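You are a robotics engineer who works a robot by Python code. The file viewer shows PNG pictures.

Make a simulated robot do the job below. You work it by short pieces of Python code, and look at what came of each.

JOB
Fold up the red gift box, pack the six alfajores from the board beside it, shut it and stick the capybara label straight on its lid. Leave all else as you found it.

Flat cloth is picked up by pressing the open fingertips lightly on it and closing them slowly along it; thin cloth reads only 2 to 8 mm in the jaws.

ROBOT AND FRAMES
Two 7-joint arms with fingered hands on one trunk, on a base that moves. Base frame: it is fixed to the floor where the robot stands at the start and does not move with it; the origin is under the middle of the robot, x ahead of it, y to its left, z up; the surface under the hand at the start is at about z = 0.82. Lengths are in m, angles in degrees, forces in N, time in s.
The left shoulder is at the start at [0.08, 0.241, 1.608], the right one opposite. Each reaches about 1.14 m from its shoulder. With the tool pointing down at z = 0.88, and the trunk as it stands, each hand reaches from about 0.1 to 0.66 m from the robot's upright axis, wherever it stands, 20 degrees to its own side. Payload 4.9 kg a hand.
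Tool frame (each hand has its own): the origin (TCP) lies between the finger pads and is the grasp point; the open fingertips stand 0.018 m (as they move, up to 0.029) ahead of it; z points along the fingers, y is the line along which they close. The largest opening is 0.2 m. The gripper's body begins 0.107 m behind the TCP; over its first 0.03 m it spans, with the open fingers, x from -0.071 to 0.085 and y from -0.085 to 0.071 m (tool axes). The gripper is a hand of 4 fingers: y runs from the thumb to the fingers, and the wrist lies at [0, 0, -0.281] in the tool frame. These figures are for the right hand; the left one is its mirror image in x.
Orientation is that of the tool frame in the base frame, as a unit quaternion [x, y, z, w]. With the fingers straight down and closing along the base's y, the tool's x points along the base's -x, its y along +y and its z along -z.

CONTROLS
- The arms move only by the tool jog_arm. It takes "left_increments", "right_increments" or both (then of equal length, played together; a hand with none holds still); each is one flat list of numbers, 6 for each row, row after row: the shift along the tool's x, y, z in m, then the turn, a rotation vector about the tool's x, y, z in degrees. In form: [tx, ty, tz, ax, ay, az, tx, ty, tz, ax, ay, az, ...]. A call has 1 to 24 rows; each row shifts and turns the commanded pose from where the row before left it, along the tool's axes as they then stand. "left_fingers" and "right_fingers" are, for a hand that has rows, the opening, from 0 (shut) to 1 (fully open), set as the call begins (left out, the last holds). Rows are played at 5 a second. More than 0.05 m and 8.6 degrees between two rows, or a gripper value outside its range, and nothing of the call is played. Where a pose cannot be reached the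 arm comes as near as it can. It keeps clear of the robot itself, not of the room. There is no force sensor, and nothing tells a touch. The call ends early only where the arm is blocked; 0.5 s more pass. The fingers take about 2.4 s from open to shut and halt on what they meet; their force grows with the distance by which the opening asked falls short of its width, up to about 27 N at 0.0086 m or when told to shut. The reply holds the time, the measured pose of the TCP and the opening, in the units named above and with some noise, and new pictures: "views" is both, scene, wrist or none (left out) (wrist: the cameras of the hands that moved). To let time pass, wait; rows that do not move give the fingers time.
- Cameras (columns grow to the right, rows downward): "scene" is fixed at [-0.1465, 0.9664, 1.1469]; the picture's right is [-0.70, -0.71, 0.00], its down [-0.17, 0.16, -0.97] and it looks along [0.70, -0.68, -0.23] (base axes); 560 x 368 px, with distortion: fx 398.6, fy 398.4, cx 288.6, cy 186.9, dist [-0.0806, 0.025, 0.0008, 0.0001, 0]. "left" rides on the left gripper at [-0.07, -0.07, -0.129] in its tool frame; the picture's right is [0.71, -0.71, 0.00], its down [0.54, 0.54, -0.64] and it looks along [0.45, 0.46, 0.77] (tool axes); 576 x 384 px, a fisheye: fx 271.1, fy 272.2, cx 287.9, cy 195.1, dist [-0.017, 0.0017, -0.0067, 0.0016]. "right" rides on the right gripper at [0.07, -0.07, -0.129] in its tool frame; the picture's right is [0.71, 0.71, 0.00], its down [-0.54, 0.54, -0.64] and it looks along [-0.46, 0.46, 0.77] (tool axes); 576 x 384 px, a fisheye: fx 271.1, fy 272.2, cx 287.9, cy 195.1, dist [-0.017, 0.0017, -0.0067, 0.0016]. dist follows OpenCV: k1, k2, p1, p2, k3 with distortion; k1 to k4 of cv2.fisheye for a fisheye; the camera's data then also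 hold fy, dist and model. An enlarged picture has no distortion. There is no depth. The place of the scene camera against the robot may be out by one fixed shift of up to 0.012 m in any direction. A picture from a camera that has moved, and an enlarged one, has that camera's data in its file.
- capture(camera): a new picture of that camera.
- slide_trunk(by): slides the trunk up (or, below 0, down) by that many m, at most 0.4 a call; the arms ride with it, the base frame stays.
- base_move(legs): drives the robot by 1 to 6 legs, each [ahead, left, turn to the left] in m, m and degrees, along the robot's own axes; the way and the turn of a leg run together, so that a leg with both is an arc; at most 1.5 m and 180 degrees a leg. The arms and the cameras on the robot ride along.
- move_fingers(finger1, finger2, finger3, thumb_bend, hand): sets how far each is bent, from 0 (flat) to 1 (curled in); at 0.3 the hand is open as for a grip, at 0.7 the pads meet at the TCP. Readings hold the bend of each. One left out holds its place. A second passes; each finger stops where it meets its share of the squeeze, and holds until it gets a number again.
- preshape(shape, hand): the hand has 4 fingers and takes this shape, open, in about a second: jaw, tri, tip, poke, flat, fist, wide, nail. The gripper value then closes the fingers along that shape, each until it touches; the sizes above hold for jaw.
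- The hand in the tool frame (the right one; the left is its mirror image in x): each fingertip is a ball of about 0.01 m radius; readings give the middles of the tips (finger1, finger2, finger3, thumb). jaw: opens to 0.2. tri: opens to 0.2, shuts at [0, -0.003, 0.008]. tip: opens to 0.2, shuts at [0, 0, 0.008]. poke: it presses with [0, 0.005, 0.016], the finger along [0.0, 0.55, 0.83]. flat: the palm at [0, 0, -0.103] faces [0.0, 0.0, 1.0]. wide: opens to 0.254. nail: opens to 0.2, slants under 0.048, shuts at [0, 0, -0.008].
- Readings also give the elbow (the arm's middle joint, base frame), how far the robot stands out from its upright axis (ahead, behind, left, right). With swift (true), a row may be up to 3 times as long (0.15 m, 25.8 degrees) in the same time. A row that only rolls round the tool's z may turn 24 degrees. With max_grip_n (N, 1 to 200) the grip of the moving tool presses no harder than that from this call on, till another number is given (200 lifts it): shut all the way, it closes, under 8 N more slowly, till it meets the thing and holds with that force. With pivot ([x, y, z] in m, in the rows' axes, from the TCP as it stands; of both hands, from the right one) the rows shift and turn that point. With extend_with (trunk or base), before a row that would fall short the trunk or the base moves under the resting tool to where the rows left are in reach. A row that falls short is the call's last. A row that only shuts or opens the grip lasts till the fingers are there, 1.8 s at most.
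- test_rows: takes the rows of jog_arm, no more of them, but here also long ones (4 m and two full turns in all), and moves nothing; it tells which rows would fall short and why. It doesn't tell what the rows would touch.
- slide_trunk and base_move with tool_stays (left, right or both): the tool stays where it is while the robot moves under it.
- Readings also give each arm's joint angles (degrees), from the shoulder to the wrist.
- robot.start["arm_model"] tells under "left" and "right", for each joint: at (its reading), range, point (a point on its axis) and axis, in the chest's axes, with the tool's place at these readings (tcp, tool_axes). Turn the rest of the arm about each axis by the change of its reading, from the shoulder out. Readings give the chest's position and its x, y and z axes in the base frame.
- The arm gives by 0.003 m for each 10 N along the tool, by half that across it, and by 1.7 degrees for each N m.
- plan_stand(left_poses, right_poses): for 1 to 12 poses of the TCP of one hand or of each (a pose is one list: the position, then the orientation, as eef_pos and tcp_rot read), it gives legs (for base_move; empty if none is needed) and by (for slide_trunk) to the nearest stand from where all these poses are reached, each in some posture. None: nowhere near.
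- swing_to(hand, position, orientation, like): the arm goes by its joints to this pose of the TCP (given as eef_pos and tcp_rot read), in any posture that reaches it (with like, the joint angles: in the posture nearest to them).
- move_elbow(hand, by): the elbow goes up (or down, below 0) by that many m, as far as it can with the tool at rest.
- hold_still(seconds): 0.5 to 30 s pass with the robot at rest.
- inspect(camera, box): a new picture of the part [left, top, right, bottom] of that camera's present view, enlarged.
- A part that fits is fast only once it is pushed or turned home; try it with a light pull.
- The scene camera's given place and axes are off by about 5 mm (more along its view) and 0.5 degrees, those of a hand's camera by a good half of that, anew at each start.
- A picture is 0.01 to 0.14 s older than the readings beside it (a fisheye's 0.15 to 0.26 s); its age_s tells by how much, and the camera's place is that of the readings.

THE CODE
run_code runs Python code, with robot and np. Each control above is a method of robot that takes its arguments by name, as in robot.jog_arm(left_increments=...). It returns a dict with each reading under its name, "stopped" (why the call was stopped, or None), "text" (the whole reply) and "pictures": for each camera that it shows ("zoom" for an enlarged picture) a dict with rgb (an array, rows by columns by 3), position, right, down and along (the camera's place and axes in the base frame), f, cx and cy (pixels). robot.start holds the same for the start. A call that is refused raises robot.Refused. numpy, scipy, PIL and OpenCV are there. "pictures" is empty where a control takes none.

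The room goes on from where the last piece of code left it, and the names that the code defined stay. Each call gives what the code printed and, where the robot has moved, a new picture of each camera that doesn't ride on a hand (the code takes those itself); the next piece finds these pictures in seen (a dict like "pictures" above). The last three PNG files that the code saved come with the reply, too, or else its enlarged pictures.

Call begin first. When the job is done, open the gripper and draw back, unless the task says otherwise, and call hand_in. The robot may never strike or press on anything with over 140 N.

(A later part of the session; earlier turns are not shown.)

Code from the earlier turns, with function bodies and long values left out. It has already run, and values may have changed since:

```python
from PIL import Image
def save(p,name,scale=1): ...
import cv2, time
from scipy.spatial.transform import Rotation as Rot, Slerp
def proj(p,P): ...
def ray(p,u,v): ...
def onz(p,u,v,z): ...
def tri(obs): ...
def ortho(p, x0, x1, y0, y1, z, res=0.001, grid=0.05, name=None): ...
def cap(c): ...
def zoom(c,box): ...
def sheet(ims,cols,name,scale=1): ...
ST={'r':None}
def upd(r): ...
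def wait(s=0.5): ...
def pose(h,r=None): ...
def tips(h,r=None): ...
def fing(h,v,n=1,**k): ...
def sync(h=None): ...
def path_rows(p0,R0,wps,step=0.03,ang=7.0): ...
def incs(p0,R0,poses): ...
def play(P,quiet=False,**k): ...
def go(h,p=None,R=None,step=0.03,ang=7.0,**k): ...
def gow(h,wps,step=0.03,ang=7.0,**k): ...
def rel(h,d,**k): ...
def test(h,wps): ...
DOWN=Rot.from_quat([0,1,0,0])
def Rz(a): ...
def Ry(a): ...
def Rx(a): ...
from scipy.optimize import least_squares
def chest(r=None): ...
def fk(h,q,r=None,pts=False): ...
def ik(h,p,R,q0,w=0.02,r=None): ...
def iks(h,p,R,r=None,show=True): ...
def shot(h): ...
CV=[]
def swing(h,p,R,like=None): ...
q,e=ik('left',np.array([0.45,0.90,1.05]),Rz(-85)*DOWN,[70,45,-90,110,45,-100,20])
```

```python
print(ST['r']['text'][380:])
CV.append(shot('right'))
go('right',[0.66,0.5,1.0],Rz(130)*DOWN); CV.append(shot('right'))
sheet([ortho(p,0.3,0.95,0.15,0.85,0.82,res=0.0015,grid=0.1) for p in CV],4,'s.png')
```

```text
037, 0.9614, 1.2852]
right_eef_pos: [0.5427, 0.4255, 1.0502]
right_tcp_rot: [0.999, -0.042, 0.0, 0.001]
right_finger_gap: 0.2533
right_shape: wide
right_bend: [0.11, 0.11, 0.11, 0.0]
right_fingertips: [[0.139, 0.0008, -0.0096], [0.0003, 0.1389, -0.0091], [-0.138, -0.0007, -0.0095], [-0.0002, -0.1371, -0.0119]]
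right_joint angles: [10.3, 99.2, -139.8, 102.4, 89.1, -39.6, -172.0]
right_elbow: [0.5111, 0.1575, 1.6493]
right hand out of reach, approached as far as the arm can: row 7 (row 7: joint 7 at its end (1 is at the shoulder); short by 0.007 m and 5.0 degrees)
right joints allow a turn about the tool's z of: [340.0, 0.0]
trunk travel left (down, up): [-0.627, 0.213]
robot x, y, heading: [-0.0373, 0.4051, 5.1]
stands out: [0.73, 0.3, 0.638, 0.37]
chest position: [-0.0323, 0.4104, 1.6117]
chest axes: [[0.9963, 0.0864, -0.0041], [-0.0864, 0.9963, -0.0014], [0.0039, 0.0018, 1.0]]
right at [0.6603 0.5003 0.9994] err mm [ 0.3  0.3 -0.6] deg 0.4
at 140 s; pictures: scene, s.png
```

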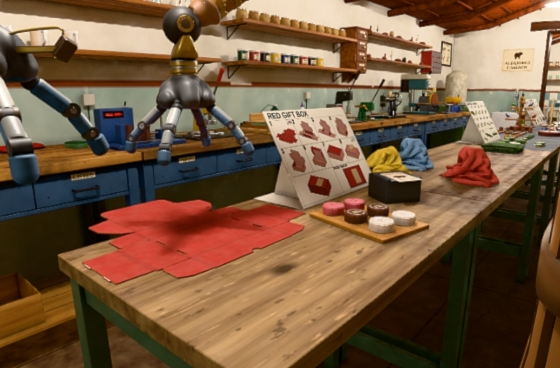

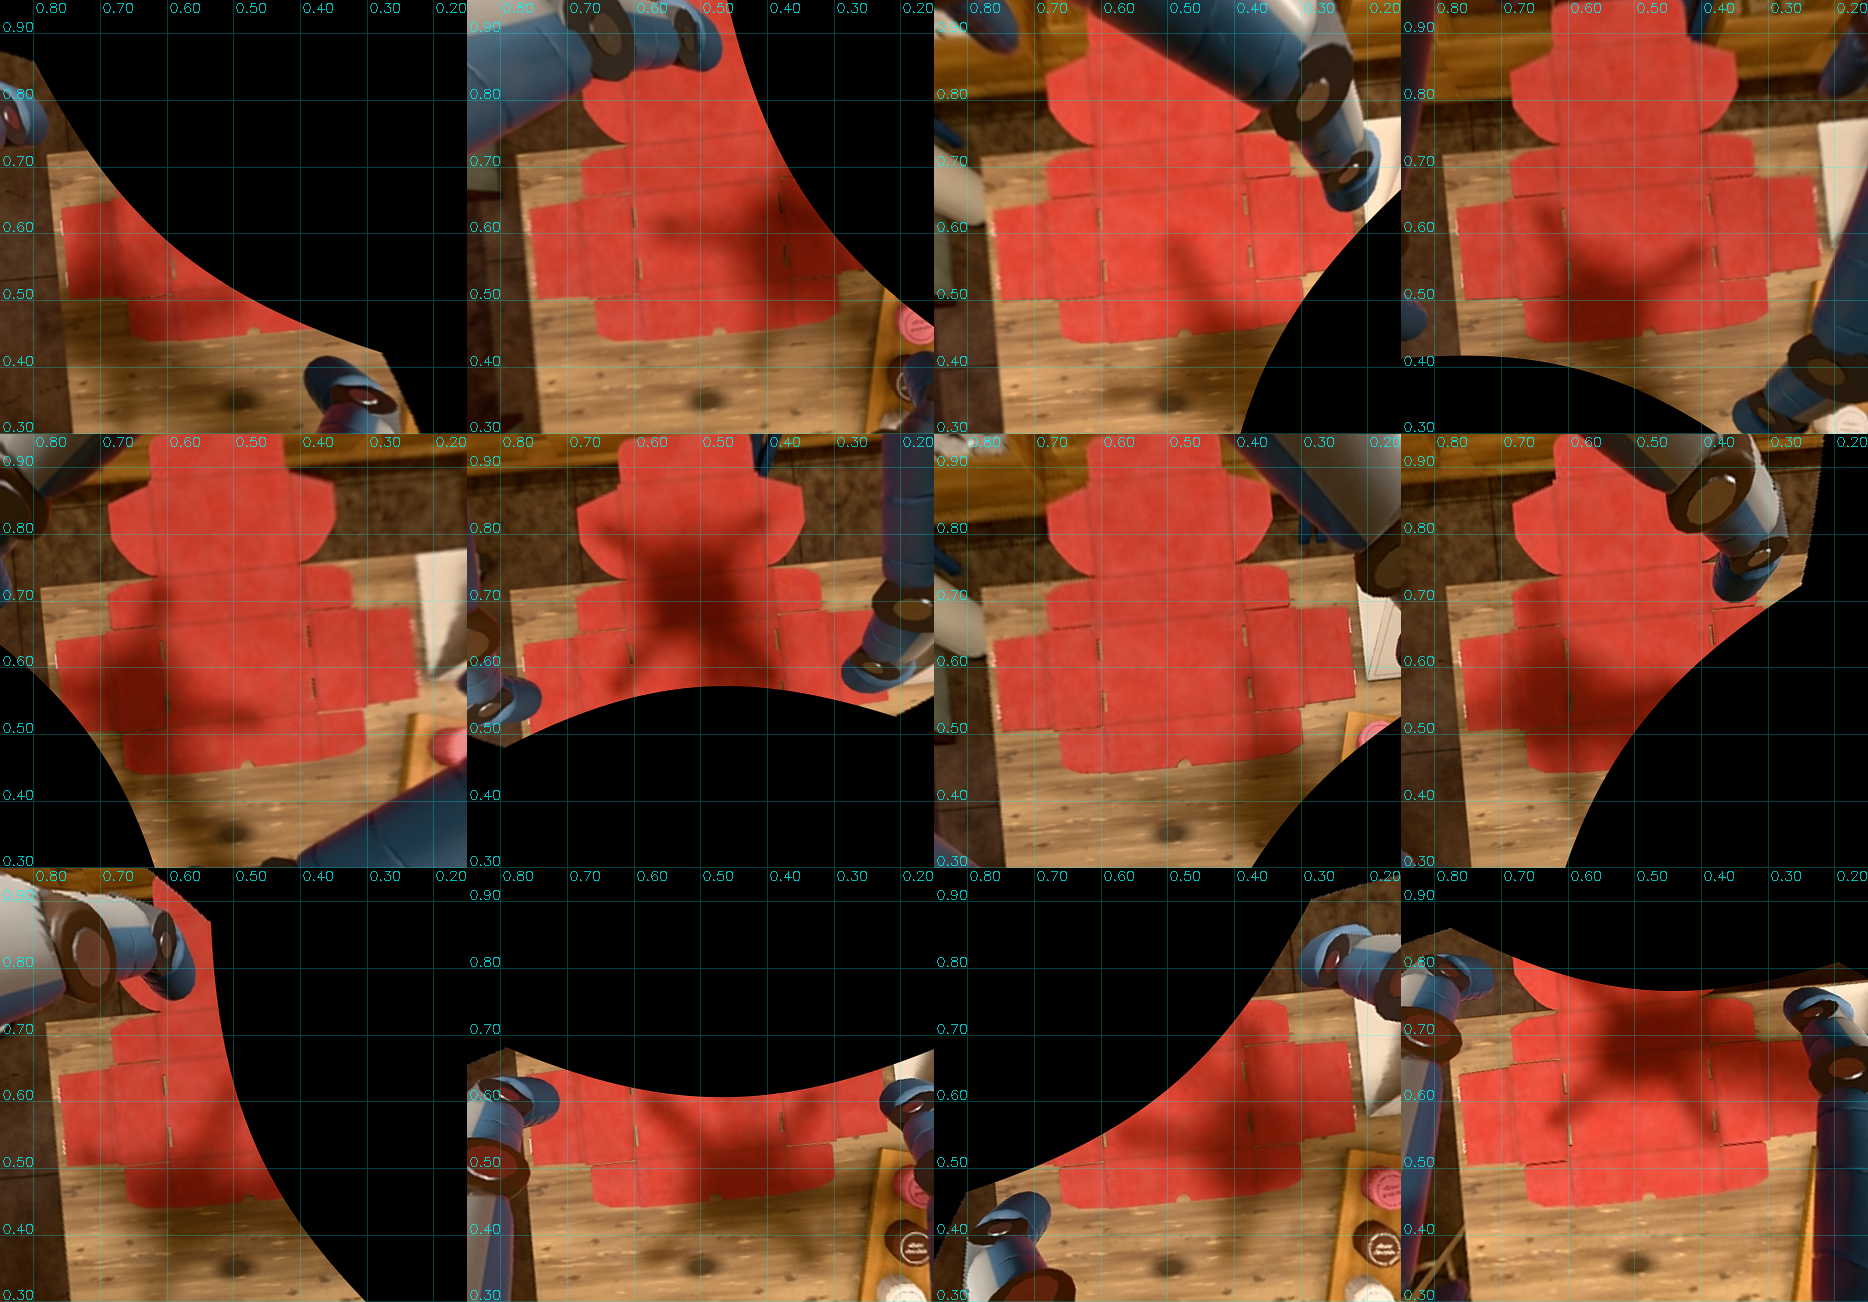

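```python
X0,X1,Y0,Y1,RES=0.18,0.80,0.20,0.80,0.0006
def hp(im):
    g=np.log(im.astype(np.float32)+8); g=g[...,1]
    return cv2.GaussianBlur(g,(0,0),1.5)-cv2.GaussianBlur(g,(0,0),7)
SC=[zoom('scene',b) for b in ([70,195,200,290],[170,185,320,285],[150,240,350,360])]
for p in SC: p['cam']='scene'
ALL=CV+SC
def applycal(p,x):
    q=dict(p); B=np.array([p['right'],p['down'],p['along']]).T
    u,s,vt=np.linalg.svd(B); B=u@vt
    q['position']=p['position']+B@x[:3]; B2=B@Rot.from_rotvec(x[3:6]).as_matrix()
    q['right'],q['down'],q['along']=B2.T; return q
CAL={'left':np.zeros(6),'right':np.zeros(6),'scene':np.zeros(6)}; ZT=0.821
def calib():
    global ZT
    PP=[applycal(p,CAL[p['cam']]) for p in ALL]
    O=[ortho(p,X0,X1,Y0,Y1,ZT,res=RES,grid=0) for p in PP]; H=[hp(o) for o in O]; M=[cv2.erode((o.sum(2)>30).astype(np.uint8),np.ones((61,61))) for o in O]
    obs=[];W=28;S=22
    for ref in [3,6,2,4,11,9,1]:
        c=cv2.goodFeaturesToTrack(H[ref],60,0.03,40,mask=M[ref],blockSize=15)
        for (u,v) in c[:,0].astype(int):
            x=X1-v*RES;y=Y1-u*RES
            if x>0.735+0.087*(0.5-y) or y<0.27 or min(u,v)<W+S or u>H[0].shape[1]-W-S-1 or v>H[0].shape[0]-W-S-1: continue
            T=H[ref][v-W:v+W+1,u-W:u+W+1]; tr=[(ref,proj(PP[ref],[x,y,ZT]))]
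            for j in range(len(PP)):
                if j==ref or not M[j][v,u]: continue
                m=cv2.matchTemplate(H[j][v-W-S:v+W+S+1,u-W-S:u+W+S+1],T,cv2.TM_CCOEFF_NORMED)
                b,a=np.unravel_index(m.argmax(),m.shape)
                if m.max()>(0.72 if j<len(CV) else 0.6) and 0<a<2*S and 0<b<2*S:
                    da=0.5*(m[b,a-1]-m[b,a+1])/(m[b,a-1]-2*m[b,a]+m[b,a+1]);db=0.5*(m[b-1,a]-m[b+1,a])/(m[b-1,a]-2*m[b,a]+m[b+1,a])
                    tr.append((j,proj(PP[j],[X1-(v+b+db-S)*RES,Y1-(u+a+da-S)*RES,ZT])))
            if len(tr)>=4: obs.append(tr)
    I=np.array([j for t in obs for j,_ in t]);K=np.array([k for k,t in enumerate(obs) for _ in t])
    D=np.array([[ray(ALL[j],*uv)@ALL[j][a] for a in('right','down','along')] for t in obs for j,uv in t])
    def f(x):
        cal={'left':x[:6],'right':x[6:12],'scene':x[12:18]}
        Q=[applycal(p,cal[p['cam']]) for p in ALL]
        C=np.array([q['position'] for q in Q])[I];B=np.array([[q['right'],q['down'],q['along']] for q in Q])[I]
        w=np.einsum('ni,nij->nj',D,B);P=C+w*((x[18]-C[:,2])/w[:,2])[:,None]
        wt=np.where(I<len(CV),1,0.3)
        m=np.stack([np.bincount(K,P[:,i]*wt)/np.bincount(K,wt) for i in range(2)],1)
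        e=(P[:,:2]-m[K])*1000*np.where(I<len(CV),1,0.5)[:,None]
        return np.r_[e.ravel(),x[:18]/np.array([.003]*3+[.005]*3+[.003]*3+[.005]*3+[.008]*3+[.009]*3)*3]
    s=least_squares(f,np.r_[CAL['left'],CAL['right'],CAL['scene'],ZT],loss='soft_l1',f_scale=1.0,x_scale=0.001)
    CAL.update(left=s.x[:6],right=s.x[6:12],scene=s.x[12:18]);ZT=s.x[18]
    e=s.fun[:-18].reshape(-1,2);print(len(obs),np.bincount(I),'med',np.median(np.abs(e)),CAL,ZT)
    print([np.round(np.median(e[I==j],0),1) for j in range(len(ALL)) if (I==j).any()])
calib();calib()
```

```text
156 [ 81 121 135 114  98  31 137  85 107 109  62 119   5  11  26] med 0.5701666025303143 {'left': array([ 0.0004,  0.0001,  0.0021, -0.0052, -0.006 , -0.0057]), 'right': array([ 0.0017,  0.0015, -0.0023,  0.0009,  0.001 , -0.005 ]), 'scene': array([ 0.0006,  0.0066,  0.0051, -0.0009, -0.0027,  0.0027])} 0.8192881723510538
[array([-0.8, -0.7]), array([-0.4, -0.2]), array([-0.1,  0.3]), array([-0.6, -0.6]), array([-0.2, -0.1]), array([-0.9, -1. ]), array([0. , 0.4]), array([1.4, 0.5]), array([-1. , -0.2]), array([0.9, 0.7]), array([ 0. , -0.3]), array([1. , 0.2]), array([0.1, 0.1]), array([-0.1,  0.1]), array([0.1, 0. ])]
151 [ 68 113 128 111  98  32 127  76  95 105  62 114  13  46  29] med 0.5718065821867513 {'left': array([ 0.0004,  0.0001,  0.0021, -0.0052, -0.0058, -0.0056]), 'right': array([ 0.0019,  0.0015, -0.0023,  0.0009,  0.0009, -0.005 ]), 'scene': array([-0.0024,  0.0063,  0.0072, -0.0018,  0.0005, -0.0013])} 0.8192266786370621
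[array([-0.7, -0.8]), array([-0.5, -0.2]), array([-0. ,  0.3]), array([-0.5, -0.6]), array([-0.3,  0. ]), array([-1., -1.]), array([0.1, 0.5]), array([1.1, 0.5]), array([-1. , -0.2]), array([0.9, 0.7]), array([ 0. , -0.3]), array([1.2, 0.1]), array([-0. ,  0.1]), array([-0.2,  0.2]), array([-0.2,  0. ])]
at 140 s; pictures: 145_zoom.png, 146_zoom.png, 147_zoom.png
```

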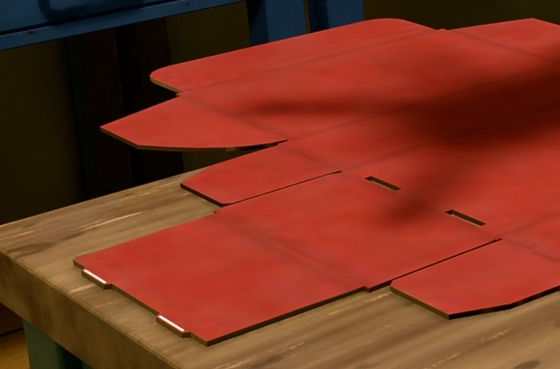

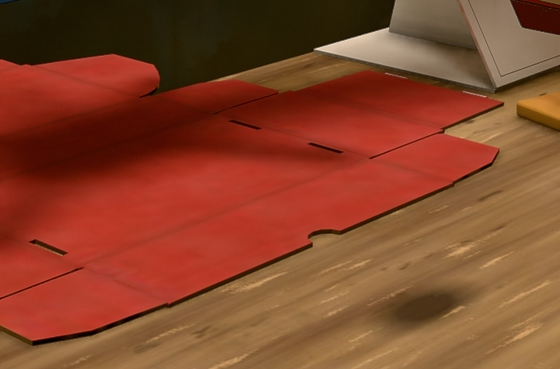

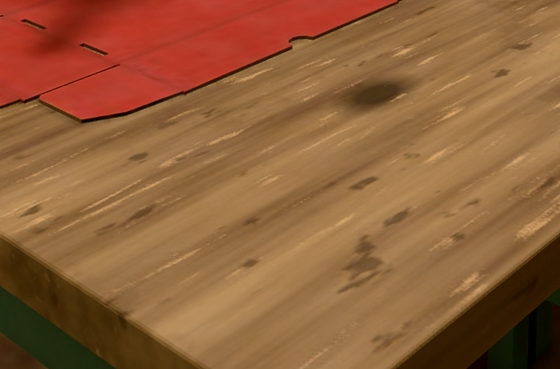

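```python
def cap(c):
    p=robot.capture(camera=c)['pictures'][c]; p['cam']=c; return applycal(p,CAL[c])
def zoom(c,box):
    p=robot.inspect(camera=c,box=[int(b) for b in box])['pictures']['zoom']; p['cam']=c
    if c=='scene': return applycal(p,CAL[c])
    # enlarged fisheye picture may have its own axes: apply the same world correction as for the full picture
    q=robot.capture(camera=c)['pictures'][c]; q2=applycal(q,CAL[c])
    B=np.array([q['right'],q['down'],q['along']]).T;B2=np.array([q2['right'],q2['down'],q2['along']]).T;Dm=B2@np.linalg.inv(B)
    p=dict(p);p['position']=p['position']+q2['position']-q['position']
    for a in('right','down','along'): p[a]=Dm@p[a]
    return p
BF={'o':np.array([0.595,0.490,0.82]),'a':5.0}
def W(b): return BF['o']+Rz(BF['a']).apply(np.array(b,float))
def Bc(w): return Rz(-BF['a']).apply(np.array(w,float)-BF['o'])
def orthoB(p,u0,u1,v0,v1,z,res=0.0005,grid=0.02,name=None,al=0.25):
    us=np.arange(u1,u0,-res);vs=np.arange(v1,v0,-res)
    U,Vv=np.meshgrid(us,vs,indexing='ij')
    P=W(np.stack([U,Vv,np.full_like(U,z)],-1).reshape(-1,3)).reshape(U.shape+(3,))
    ims=[]
    for q in (p if isinstance(p,list) else [p]):
        uv=proj(q,P).astype(np.float32)
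        ims.append(cv2.remap(q['rgb'],uv[...,0],uv[...,1],cv2.INTER_CUBIC))
    if len(ims)>1:
        A=np.array(ims).astype(float);A[A.sum(-1)<20]=np.nan;im=np.nan_to_num(np.nanmedian(A,0)).astype(np.uint8)
    else: im=ims[0]
    if grid:
        o=im.copy()
        for g in np.arange(np.ceil(u0/grid)*grid,u1,grid):
            r=int(round((u1-g)/res));cv2.line(o,(0,r),(im.shape[1],r),(0,255,255),1);cv2.putText(im,'%d'%round(g*1000),(2,r-2),0,0.45,(0,255,255),1)
        for g in np.arange(np.ceil(v0/grid)*grid,v1,grid):
            c=int(round((v1-g)/res));cv2.line(o,(c,0),(c,im.shape[0]),(0,255,255),1);cv2.putText(im,'%d'%round(g*1000),(c+2,12),0,0.4,(0,255,255),1)
        im=cv2.addWeighted(im,1-al,o,al,0)
    if name: Image.fromarray(im).save(name)
    return im
import warnings; warnings.simplefilter('ignore')
CC=[applycal(p,CAL[p['cam']]) for p in CV]
im=orthoB([CC[i] for i in (1,3,4,5,6,2,11)],-0.17,0.40,-0.30,0.30,0.002,res=0.0004,grid=0.05,name='o1.png')
```

```text
at 140 s; pictures: o1.png
```

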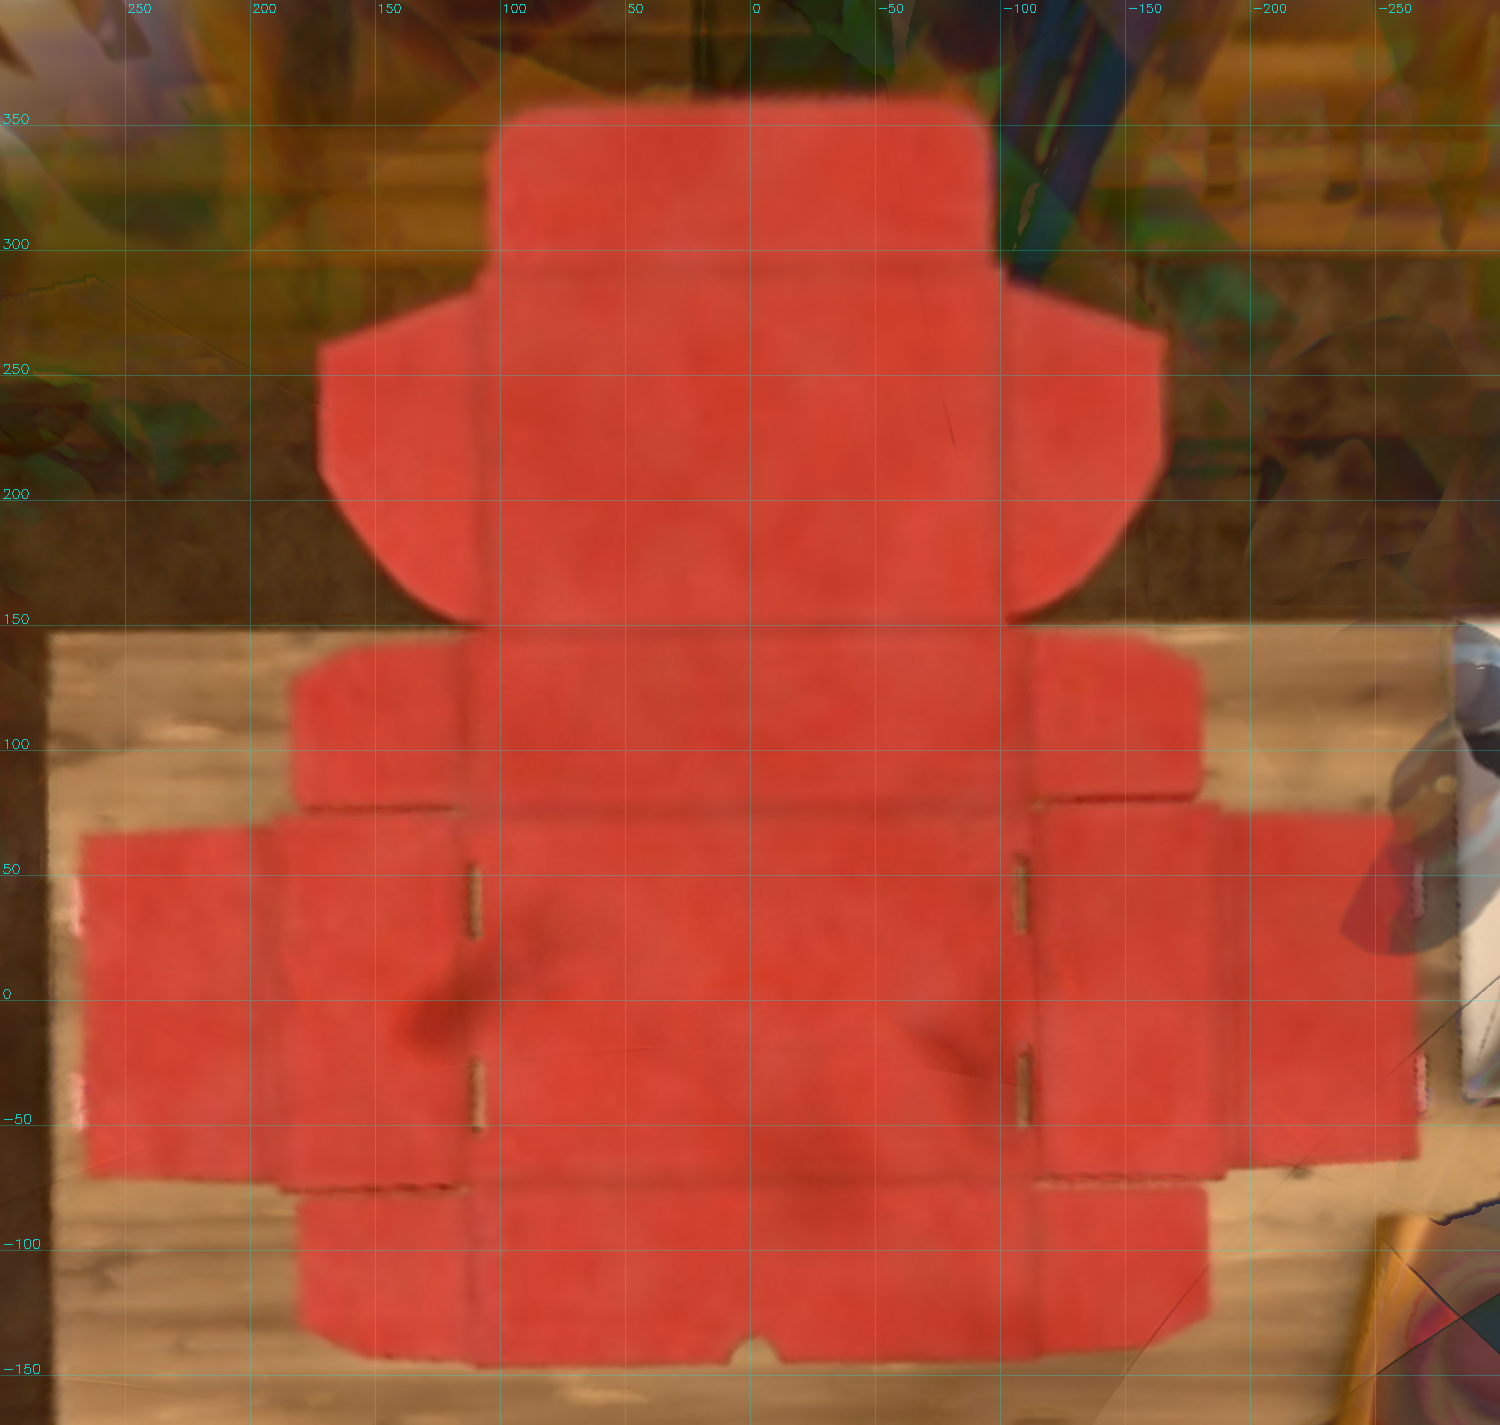

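```python
BF['o']=W([0.002,0.001,0]); BF['a']=5.75; BF0=dict(BF)
go('right',[0.45,0.35,1.05],Rz(60)*DOWN)
robot.preshape(shape='nail',hand='left'); wait(1)
go('left',[0.28,0.72,1.10],Rz(-135)*DOWN)
fing('left',0.24,3); wait(1)
ps=cap('scene'); T=tips('left'); uv=proj(ps,T); print(uv,T, ST['r']['left_fingertips'])
c=(uv[1]+uv[3])/2
z=zoom('scene',[c[0]-55,c[1]-45,c[0]+55,c[1]+27]); 
def mark(p,pts,scale=2,col=(0,255,0),rad=None):
    im=cv2.resize(p['rgb'],None,fx=scale,fy=scale,interpolation=cv2.INTER_CUBIC)
    for P in pts:
        u=(proj(p,P)+0.5)*scale-0.5
        if np.all(np.abs(u)<1e4):
            cv2.circle(im,(int(round(u[0])),int(round(u[1]))),2,col,-1)
            if rad: cv2.circle(im,(int(round(u[0])),int(round(u[1]))),int(rad*p['f']*scale/np.linalg.norm(P-p['position'])),col,1)
    return im
Image.fromarray(mark(z,T,rad=0.01)).save('a.png')
z=zoom('left',[188,130,388,260]); save(z,'b.png',2)
```

```text
right at [0.4498 0.3485 1.0497] err mm [-0.2 -1.5 -0.3] deg 0.5
left at [0.2798 0.7182 1.1006] err mm [-0.2 -1.8  0.6] deg 0.2
[[313.4817 112.6535]
 [196.9595 116.0394]
 [ 69.558  114.6786]
 [182.1821 119.3352]] [[0.1761 0.6136 1.1143]
 [0.3017 0.693  1.1084]
 [0.3832 0.8207 1.1134]
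 [0.2539 0.7411 1.1091]] [[-0.1456, 0.0001, -0.0132], [-0.0006, 0.0328, -0.0077], [0.1473, 0.0002, -0.0131], [-0.0003, -0.035, -0.0084]]
at 152 s; pictures: scene, a.png, b.png
```

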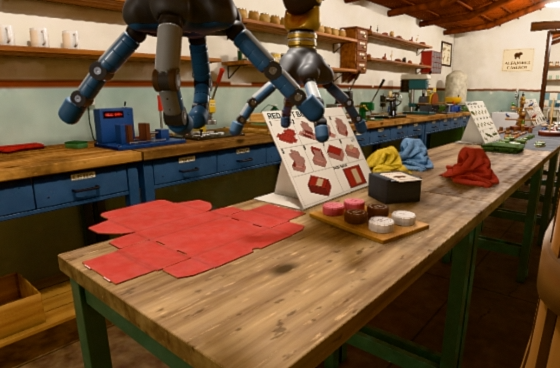

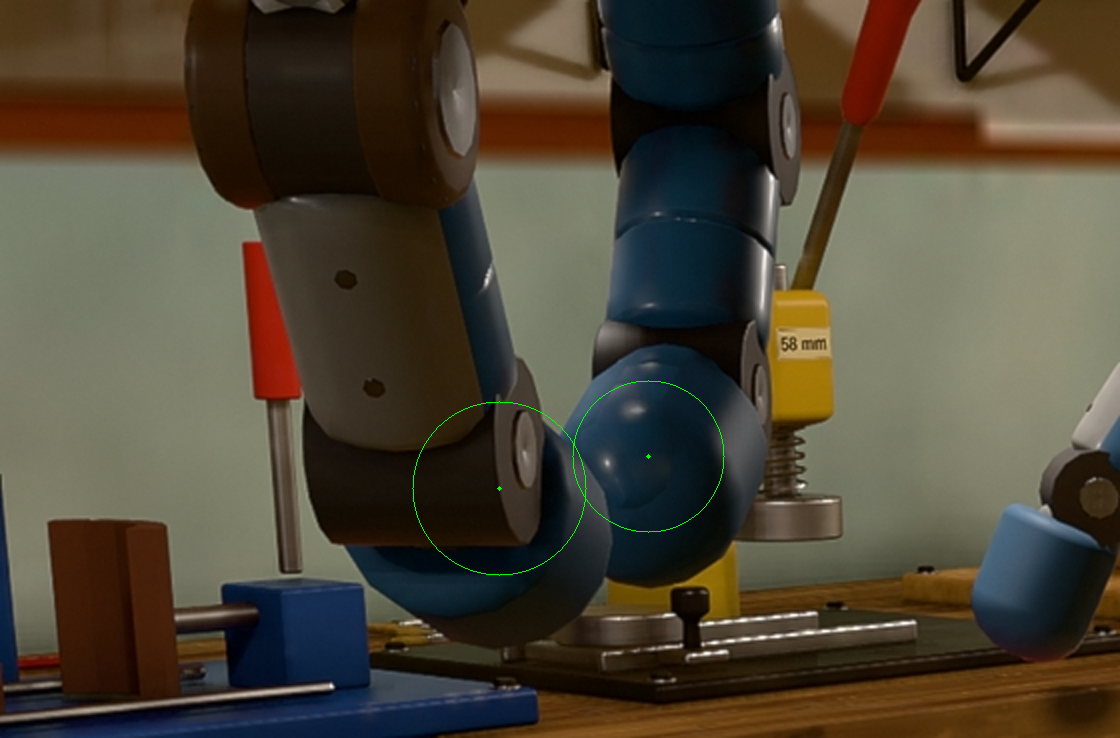

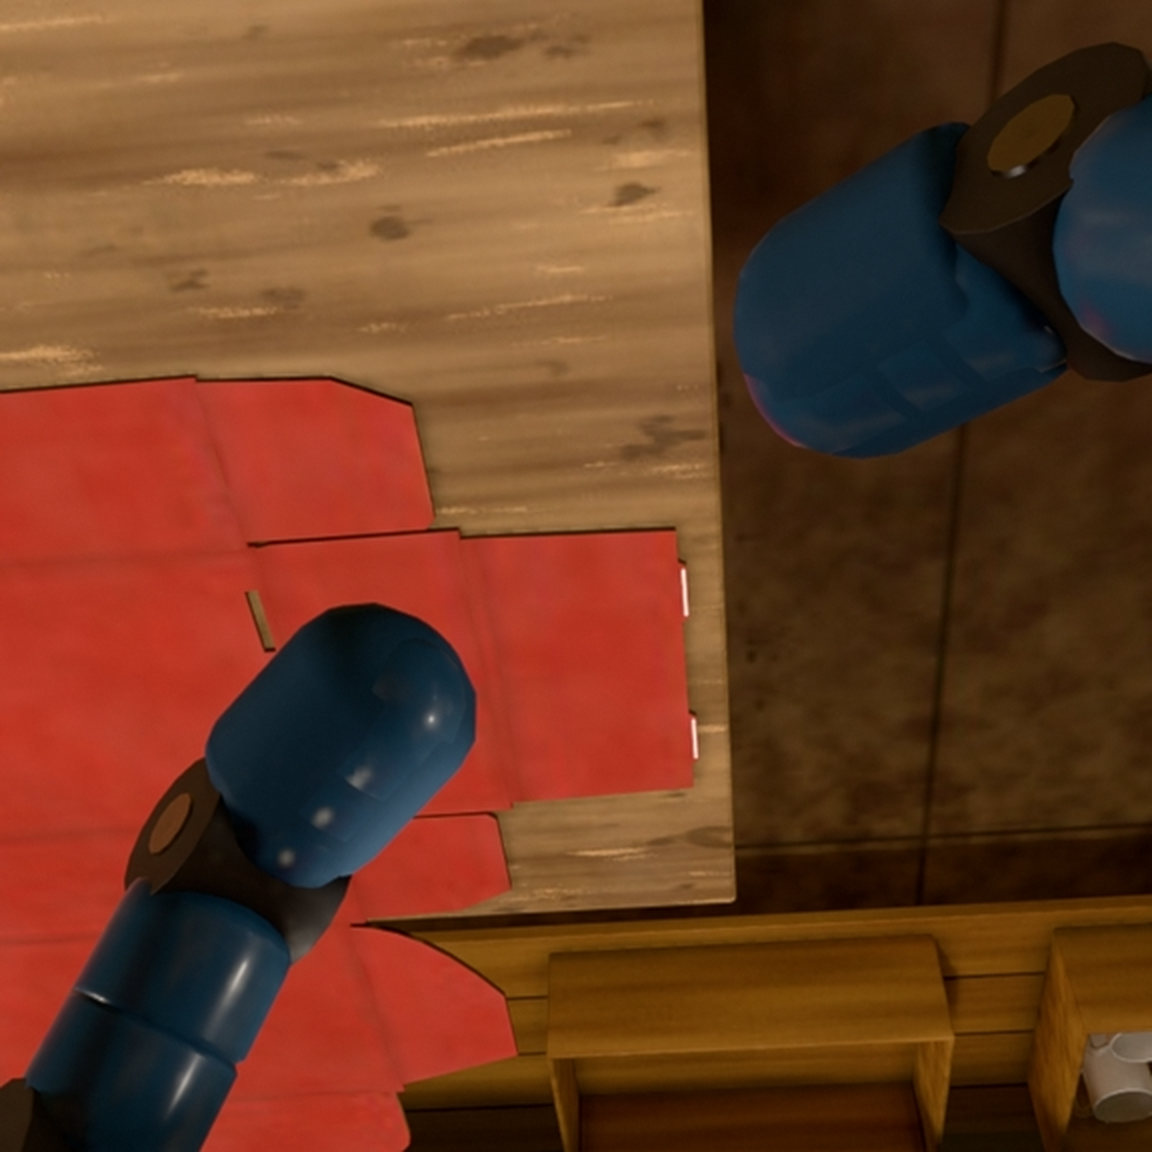

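```python
go('left',[0.30,0.70,1.10],Rz(-48)*DOWN)
def sideview(h='left',half=0.11,cz=-0.045):
    p,R=pose(h); ps=applycal(robot.start['pictures']['scene']|{'cam':'scene'},CAL['scene'])
    c=proj(ps,p+R.apply([0,0,cz])); s=half*400/np.linalg.norm(p-ps['position'])
    z=zoom('scene',[max(0,c[0]-s),max(0,c[1]-s*0.66),c[0]+s,c[1]+s*0.66]); return mark(z,list(tips(h))+[p],scale=1.4,rad=0.01)
ims=[sideview(half=0.08,cz=-0.02)]
r=upd(robot.move_fingers(hand='left',thumb_bend=0.0)); wait(1.5); print(ST['r']['left_bend'],ST['r']['left_fingertips']); ims.append(sideview(half=0.15))
robot.preshape(shape='poke',hand='left'); wait(3); print(ST['r']['left_bend'],ST['r']['left_fingertips']); ims.append(sideview())
robot.preshape(shape='flat',hand='left'); wait(3); print(ST['r']['left_bend'],ST['r']['left_fingertips']); ims.append(sideview())
sheet(ims,2,'s.png')
```

```text
left at [0.2987 0.6996 1.0981] err mm [-1.3 -0.4 -1.9] deg 0.5
[0.0, 0.65, 0.0, 0.31] [[-0.1456, 0.0001, -0.0132], [-0.0006, 0.0328, -0.0077], [0.1473, 0.0002, -0.0131], [0.0007, -0.1437, -0.0111]]
[0.75, 0.75, 0.75, 0.8] [[-0.0338, 0.0007, -0.0386], [0.0004, 0.0342, -0.0387], [0.0336, -0.0002, -0.039], [0.0005, 0.0001, 0.0088]]
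[0.57, 0.56, 0.57, 0.77] [[-0.0318, 0.0043, 0.0192], [0.0008, 0.0348, 0.0186], [0.0326, 0.004, 0.0186], [0.0001, 0.0272, -0.0099]]
at 167 s; pictures: scene, s.png
```

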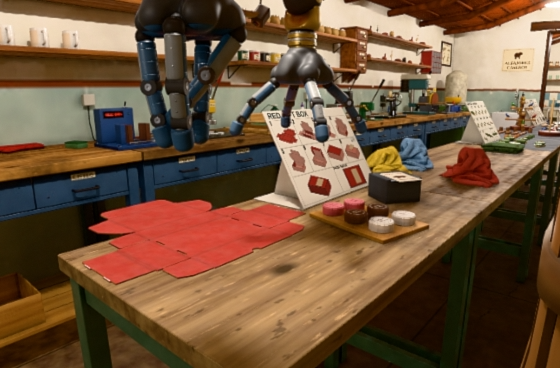

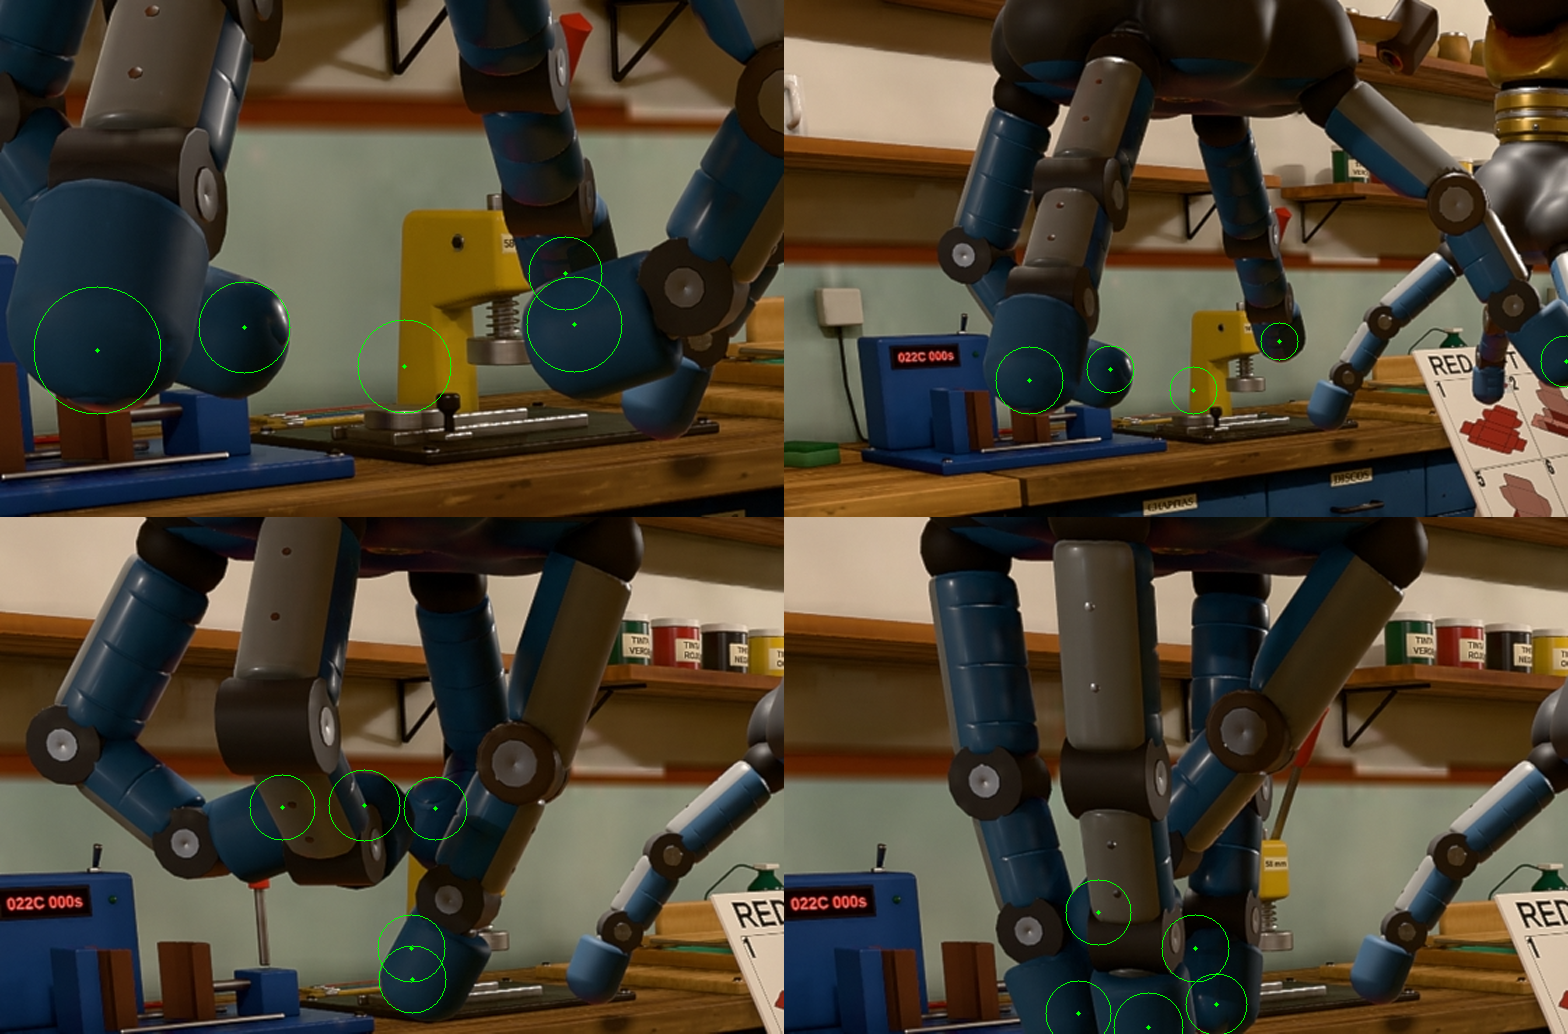

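```python
PS=applycal(robot.start['pictures']['scene']|{'cam':'scene'},CAL['scene'])
def planeview(p,o,ex,ey,x0,x1,y0,y1,res=0.0005,grid=0.02,al=0.25):
    xs=np.arange(x0,x1,res);ys=np.arange(y0,y1,res);X,Y=np.meshgrid(xs,ys)
    uv=proj(p,o+X[...,None]*ex+Y[...,None]*ey).astype(np.float32)
    im=cv2.remap(p['rgb'],uv[...,0],uv[...,1],cv2.INTER_CUBIC);oo=im.copy()
    for g in np.arange(np.ceil(y0/grid)*grid,y1,grid):
        r=int(round((g-y0)/res));cv2.line(oo,(0,r),(im.shape[1],r),(0,255,255),1);cv2.putText(im,'%d'%round(g*1000),(2,r-2),0,0.4,(0,255,255),1)
    for g in np.arange(np.ceil(x0/grid)*grid,x1,grid):
        c=int(round((g-x0)/res));cv2.line(oo,(c,0),(c,im.shape[0]),(0,255,255),1);cv2.putText(im,'%d'%round(g*1000),(c+2,12),0,0.4,(0,255,255),1)
    return cv2.addWeighted(im,1-al,oo,al,0)
robot.preshape(shape='jaw',hand='left'); wait(2)
go('left',[0.30,0.70,1.06],Rz(-44)*DOWN)
robot.move_fingers(hand='left',finger1=0,finger2=0,finger3=0,thumb_bend=0); wait(2)
ims=[];FT={}
for b in [0,0.15,0.3,0.5,0.6,0.7,0.85,1.0]:
    robot.move_fingers(hand='left',thumb_bend=b); wait(1.5); print(b,ST['r']['left_bend'],ST['r']['left_fingertips'][3]); FT[b]=ST['r']['left_fingertips'][3]
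    p,R=pose('left'); c=proj(PS,p+R.apply([0,-0.06,-0.06]))
    z=zoom('scene',[c[0]-120,max(0,c[1]-80),c[0]+120,c[1]+80])
    ims.append(planeview(z,p+R.apply([0.012,0,0]),R.apply([0,-1,0]),R.apply([0,0,1]),-0.05,0.17,-0.17,0.04))
sheet(ims,4,'s.png')
```

```text
left at [0.2983 0.6983 1.0611] err mm [-1.7 -1.7  1.1] deg 0.3
0 [0.02, 0.09, 0.01, 0.0] [-0.0004, -0.1413, -0.0124]
0.15 [0.02, 0.09, 0.01, 0.0] [-0.0009, -0.1318, -0.0049]
0.3 [0.02, 0.09, 0.01, 0.03] [0.0, -0.1129, 0.0068]
0.5 [0.02, 0.09, 0.01, 0.33] [-0.0001, -0.0752, 0.0131]
0.6 [0.02, 0.09, 0.01, 0.6] [-0.0008, -0.0352, 0.0082]
0.7 [0.02, 0.09, 0.01, 0.7] [0.0009, -0.009, 0.0076]
0.85 [0.02, 0.09, 0.01, 0.85] [0.0002, 0.0177, -0.014]
1.0 [0.02, 0.09, 0.01, 1.0] [-0.0001, 0.034, -0.0519]
at 194 s; pictures: scene, s.png
```

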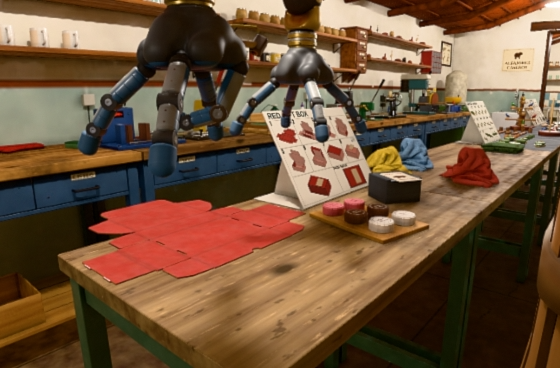

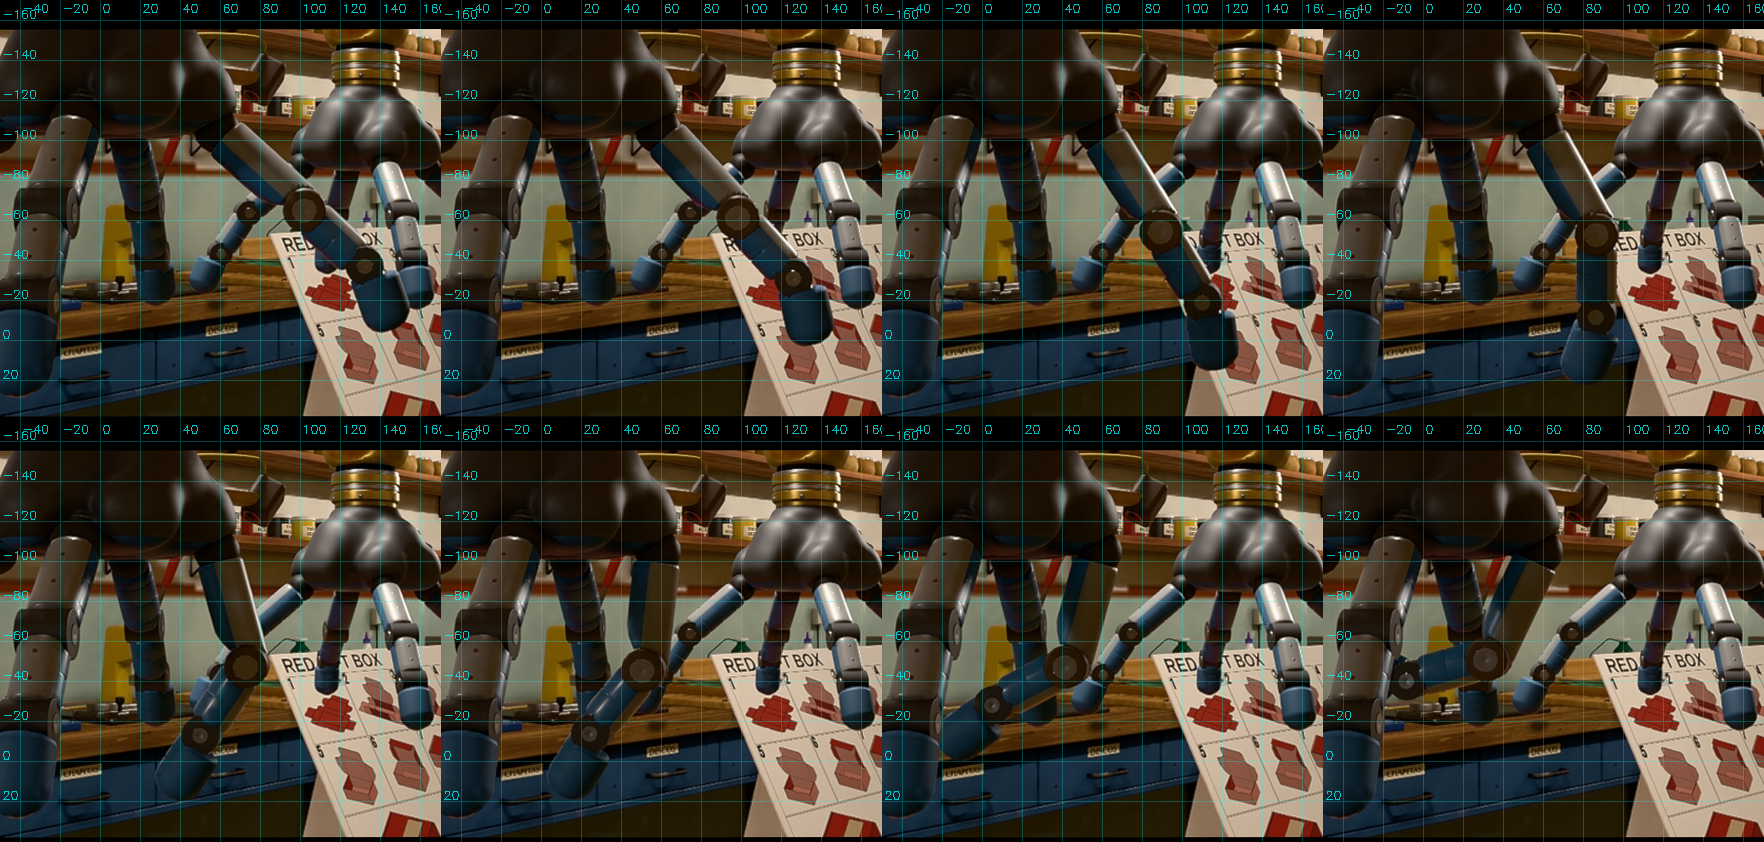

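```python
FS=np.array([[101,-65,132,-37,141,-12],[98,-61,126,-31,132,-5],[89,-54,110,-20,113,7],[93,-56,109,-18,110,8],[86,-53,86,-11,75,13],[82,-50,70,-14,60,8],[72,-47,50,-13,35,8],[50,-45,24,-13,9,8],[41,-47,5,-28,-18,-14],[31,-51,-9,-40,-34,-52],
 [92,-58,55,-28,34,-39],[80,-49,58,-16,34,-8],[62,-45,33,-15,8,-8],[38,-48,16,-15,0,9],[102,-63,128,-33,146,-12],[56,-45,43,-6,33,19]])/1000.
def fjoints(r,z):
    i=np.argmin(np.hypot(FS[:,4]-r,FS[:,5]-z)); J=np.vstack([[0.057,-0.107],FS[i].reshape(3,2)])
    d=np.array([r,z])-J[3]; return J+np.outer([0,0.35,0.8,1],d)
SH={'jaw0':[(.009,.009)]*4,'jaw1':[(.11,.008)]*4,'poke':[(.034,-.039)]*3+[(0,.009)],'wide':[(.138,-.009)]*4}
def jawsh(g): return [(0.01+g/2,.008)]*4
def tipsh(g): return [(.146,-.012),(0.01+g/2,.008),(.146,-.012),(0.01+g/2,.008)]
def fdirs(h): s=1 if h=='right' else -1; return np.array([[s,0,0],[0,1,0],[-s,0,0],[0,-1,0.]])
def cursh(h):
    T=np.array(ST['r'][h+'_fingertips']); return [(t@d,t[2]) for t,d in zip(T,fdirs(h))]
def handpts(h,p,R,sh):
    if isinstance(sh,str): sh=SH[sh]
    s=1 if h=='right' else -1; S=[];L=[]
    for k,((r,z),d) in enumerate(zip(sh,fdirs(h))):
        J=fjoints(r,z); P=J[:,:1]*d+J[:,1:]*np.array([0,0,1.])
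        for i,rad,n in ((0,.012,6),(1,.011,4),(2,.013,3)):
            for t in np.arange(n)/n: S.append([*(P[i]+(P[i+1]-P[i])*t),rad if (i,t)!=(2,0) else .011]);L.append('f%d%s'%(k+1,'pmd'[i]))
        S.append([*P[3],.0105]);L.append('f%dt'%(k+1))
    for a in np.arange(8)*np.pi/4: S.append([.042*np.cos(a),.042*np.sin(a),-.133,.03]);L.append('palm')
    S.append([0,0,-.155,.052]);L.append('palm')
    for z in(-.2,-.225,-.25): S.append([0,0,z,.038]);L.append('wrist')
    S.append([0,0,-.281,.055]);L.append('wrist')
    S.append([s*.076,-.076,-.14,.022]);L.append('cam');S.append([s*.055,-.055,-.175,.012]);L.append('cam')
    S=np.array(S);S[:,:3]=p+R.apply(S[:,:3]);return S,L
def hh(a,b):
    (A,LA),(B,LB)=a,b;D=np.linalg.norm(A[:,None,:3]-B[None,:,:3],axis=2)-A[:,3:4]-B[None,:,3]
    i,j=np.unravel_index(D.argmin(),D.shape);return round(D.min()*1000),LA[i],LB[j]
# blank model in box frame, mm; angles are folds in degrees
ANG=dict(F=0,B=0,FL=0,FR=0,BL=0,BR=0,L=0,R=0,Lb=0,Rb=0,Li=0,Ri=0,lid=0,eL=0,eR=0,T=0)
def panels(A=None):
    A={**ANG,**(A or {})};out={}
    def child(par,hinge,axis,a):
        R0,t0=par;Ri=Rot.from_rotvec(np.array(axis,float)*np.radians(a));c=np.array(hinge,float)
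        return R0*Ri,t0+R0.apply(c-Ri.apply(c))
    T={};T['floor']=(Rot.identity(),np.array([0,0,1.5]));PG={'floor':[(-75,-116),(75,-116),(75,116),(-75,116)]}
    T['F']=child(T['floor'],[-75,0,0],[0,1,0],A['F']);PG['F']=[(-147,-113),(-75,-113),(-75,113),(-147,113)]
    T['B']=child(T['floor'],[75,0,0],[0,-1,0],A['B']);PG['B']=[(75,-113),(146,-113),(146,113),(75,113)]
    T['lid']=child(T['B'],[146,0,0],[0,-1,0],A['lid']);PG['lid']=[(146,-105),(291,-105),(291,105),(146,105)]
    T['T']=child(T['lid'],[291,0,0],[0,-1,0],A['T']);PG['T']=[(291,-101),(345,-101),(358,-88),(358,88),(345,101),(291,101)]
    for n,s in(('L',1),('R',-1)):
        T['F'+n]=child(T['F'],[0,113*s,0],[s,0,0],A['F'+n]);PG['F'+n]=[(-77,113*s),(-77,182*s),(-129,182*s),(-142,155*s),(-144,113*s)]
        T['B'+n]=child(T['B'],[0,113*s,0],[s,0,0],A['B'+n]);PG['B'+n]=[(77,113*s),(77,182*s),(129,182*s),(142,155*s),(144,113*s)]
        T[n]=child(T['floor'],[0,116*s,0],[s,0,0],A[n]);PG[n]=[(-75,116*s),(75,116*s),(75,189*s),(-75,189*s)]
        T[n+'b']=child(T[n],[0,189*s,0],[s,0,0],A[n+'b']);PG[n+'b']=[(-71,189*s),(71,189*s),(71,196*s),(-71,196*s)]
        T[n+'i']=child(T[n+'b'],[0,196*s,0],[s,0,0],A[n+'i']);PG[n+'i']=[(-71,196*s),(71,196*s),(69,266*s),(-69,266*s)]
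        T['e'+n]=child(T['lid'],[0,105*s,0],[s,0,0],A['e'+n]);PG['e'+n]=[(148,105*s),(158,127*s),(180,150*s),(212,169*s),(262,169*s),(285,105*s)]
    for k in PG:
        R,t=T[k];out[k]=(R,t/1000,np.array(PG[k],float)/1000)
    return out
def ppoly(pn): R,t,G=pn; return W(R.apply(np.c_[G,np.zeros(len(G))])+t)
def hb(hand,A=None,top=4,skip=()):
    S,L=hand;Pb=Bc(S[:,:3]);res=[]
    for k,(R,t,G) in panels(A).items():
        if k in skip: continue
        q=R.inv().apply(Pb-t);c=(G*1000).astype(np.float32).reshape(-1,1,2)
        d2=np.array([max(0,-cv2.pointPolygonTest(c,(float(x*1000),float(y*1000)),True)) for x,y,_ in q])/1000
        D=np.hypot(d2,q[:,2])-S[:,3]-0.0015;i=D.argmin();res.append((int(round(D[i]*1000)),k,L[i]))
    D=S[:,2]-S[:,3]-0.82;i=D.argmin();res.append((int(round(D[i]*1000)),'table',L[i]))
    return sorted(res)[:top]
def overlay(p,A=None,scale=2,which=None,hands=()):
    im=cv2.resize(p['rgb'],None,fx=scale,fy=scale,interpolation=cv2.INTER_CUBIC)
    for k,pn in panels(A).items():
        if which and k not in which: continue
        G=ppoly(pn);G=np.vstack([np.linspace(G[i],G[(i+1)%len(G)],8) for i in range(len(G))])
        uv=(proj(p,G)+0.5)*scale-0.5
        if np.abs(uv).max()<2e4: cv2.polylines(im,[np.round(uv*16).astype(np.int32)],True,(0,255,255),1,cv2.LINE_AA,4)
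    for S,L in hands:
        for s in S:
            u=(proj(p,s[:3])+0.5)*scale-0.5
            if np.abs(u).max()<1e4: cv2.circle(im,(int(u[0]),int(u[1])),int(s[3]*p['f']*scale/np.linalg.norm(s[:3]-p['position'])),(0,255,0),1)
    return im
def Rb(yaw,lean=0,tilt=0):
    """tool down, tool y at azimuth yaw (box frame, 0=+u, 90=+v); then the fingers are tipped by tilt toward azimuth lean"""
    R=Rz(yaw-90)*DOWN; ax=Rz(lean).apply([0,-1,0])
    return Rz(BF['a'])*Rot.from_rotvec(ax*np.radians(tilt))*R
def at(b,R,off): return W(np.array(b,float)/1000)-R.apply(np.array(off,float))
robot.preshape(shape='poke',hand='left'); robot.preshape(shape='jaw',hand='right'); fing('right',0,3,max_grip_n=8); wait(1)
ps=cap('scene'); Image.fromarray(overlay(ps,hands=[handpts(h,*pose(h),cursh(h)) for h in('left','right')])).save('a.png')
```

```text
at 203 s; pictures: scene, a.png
```

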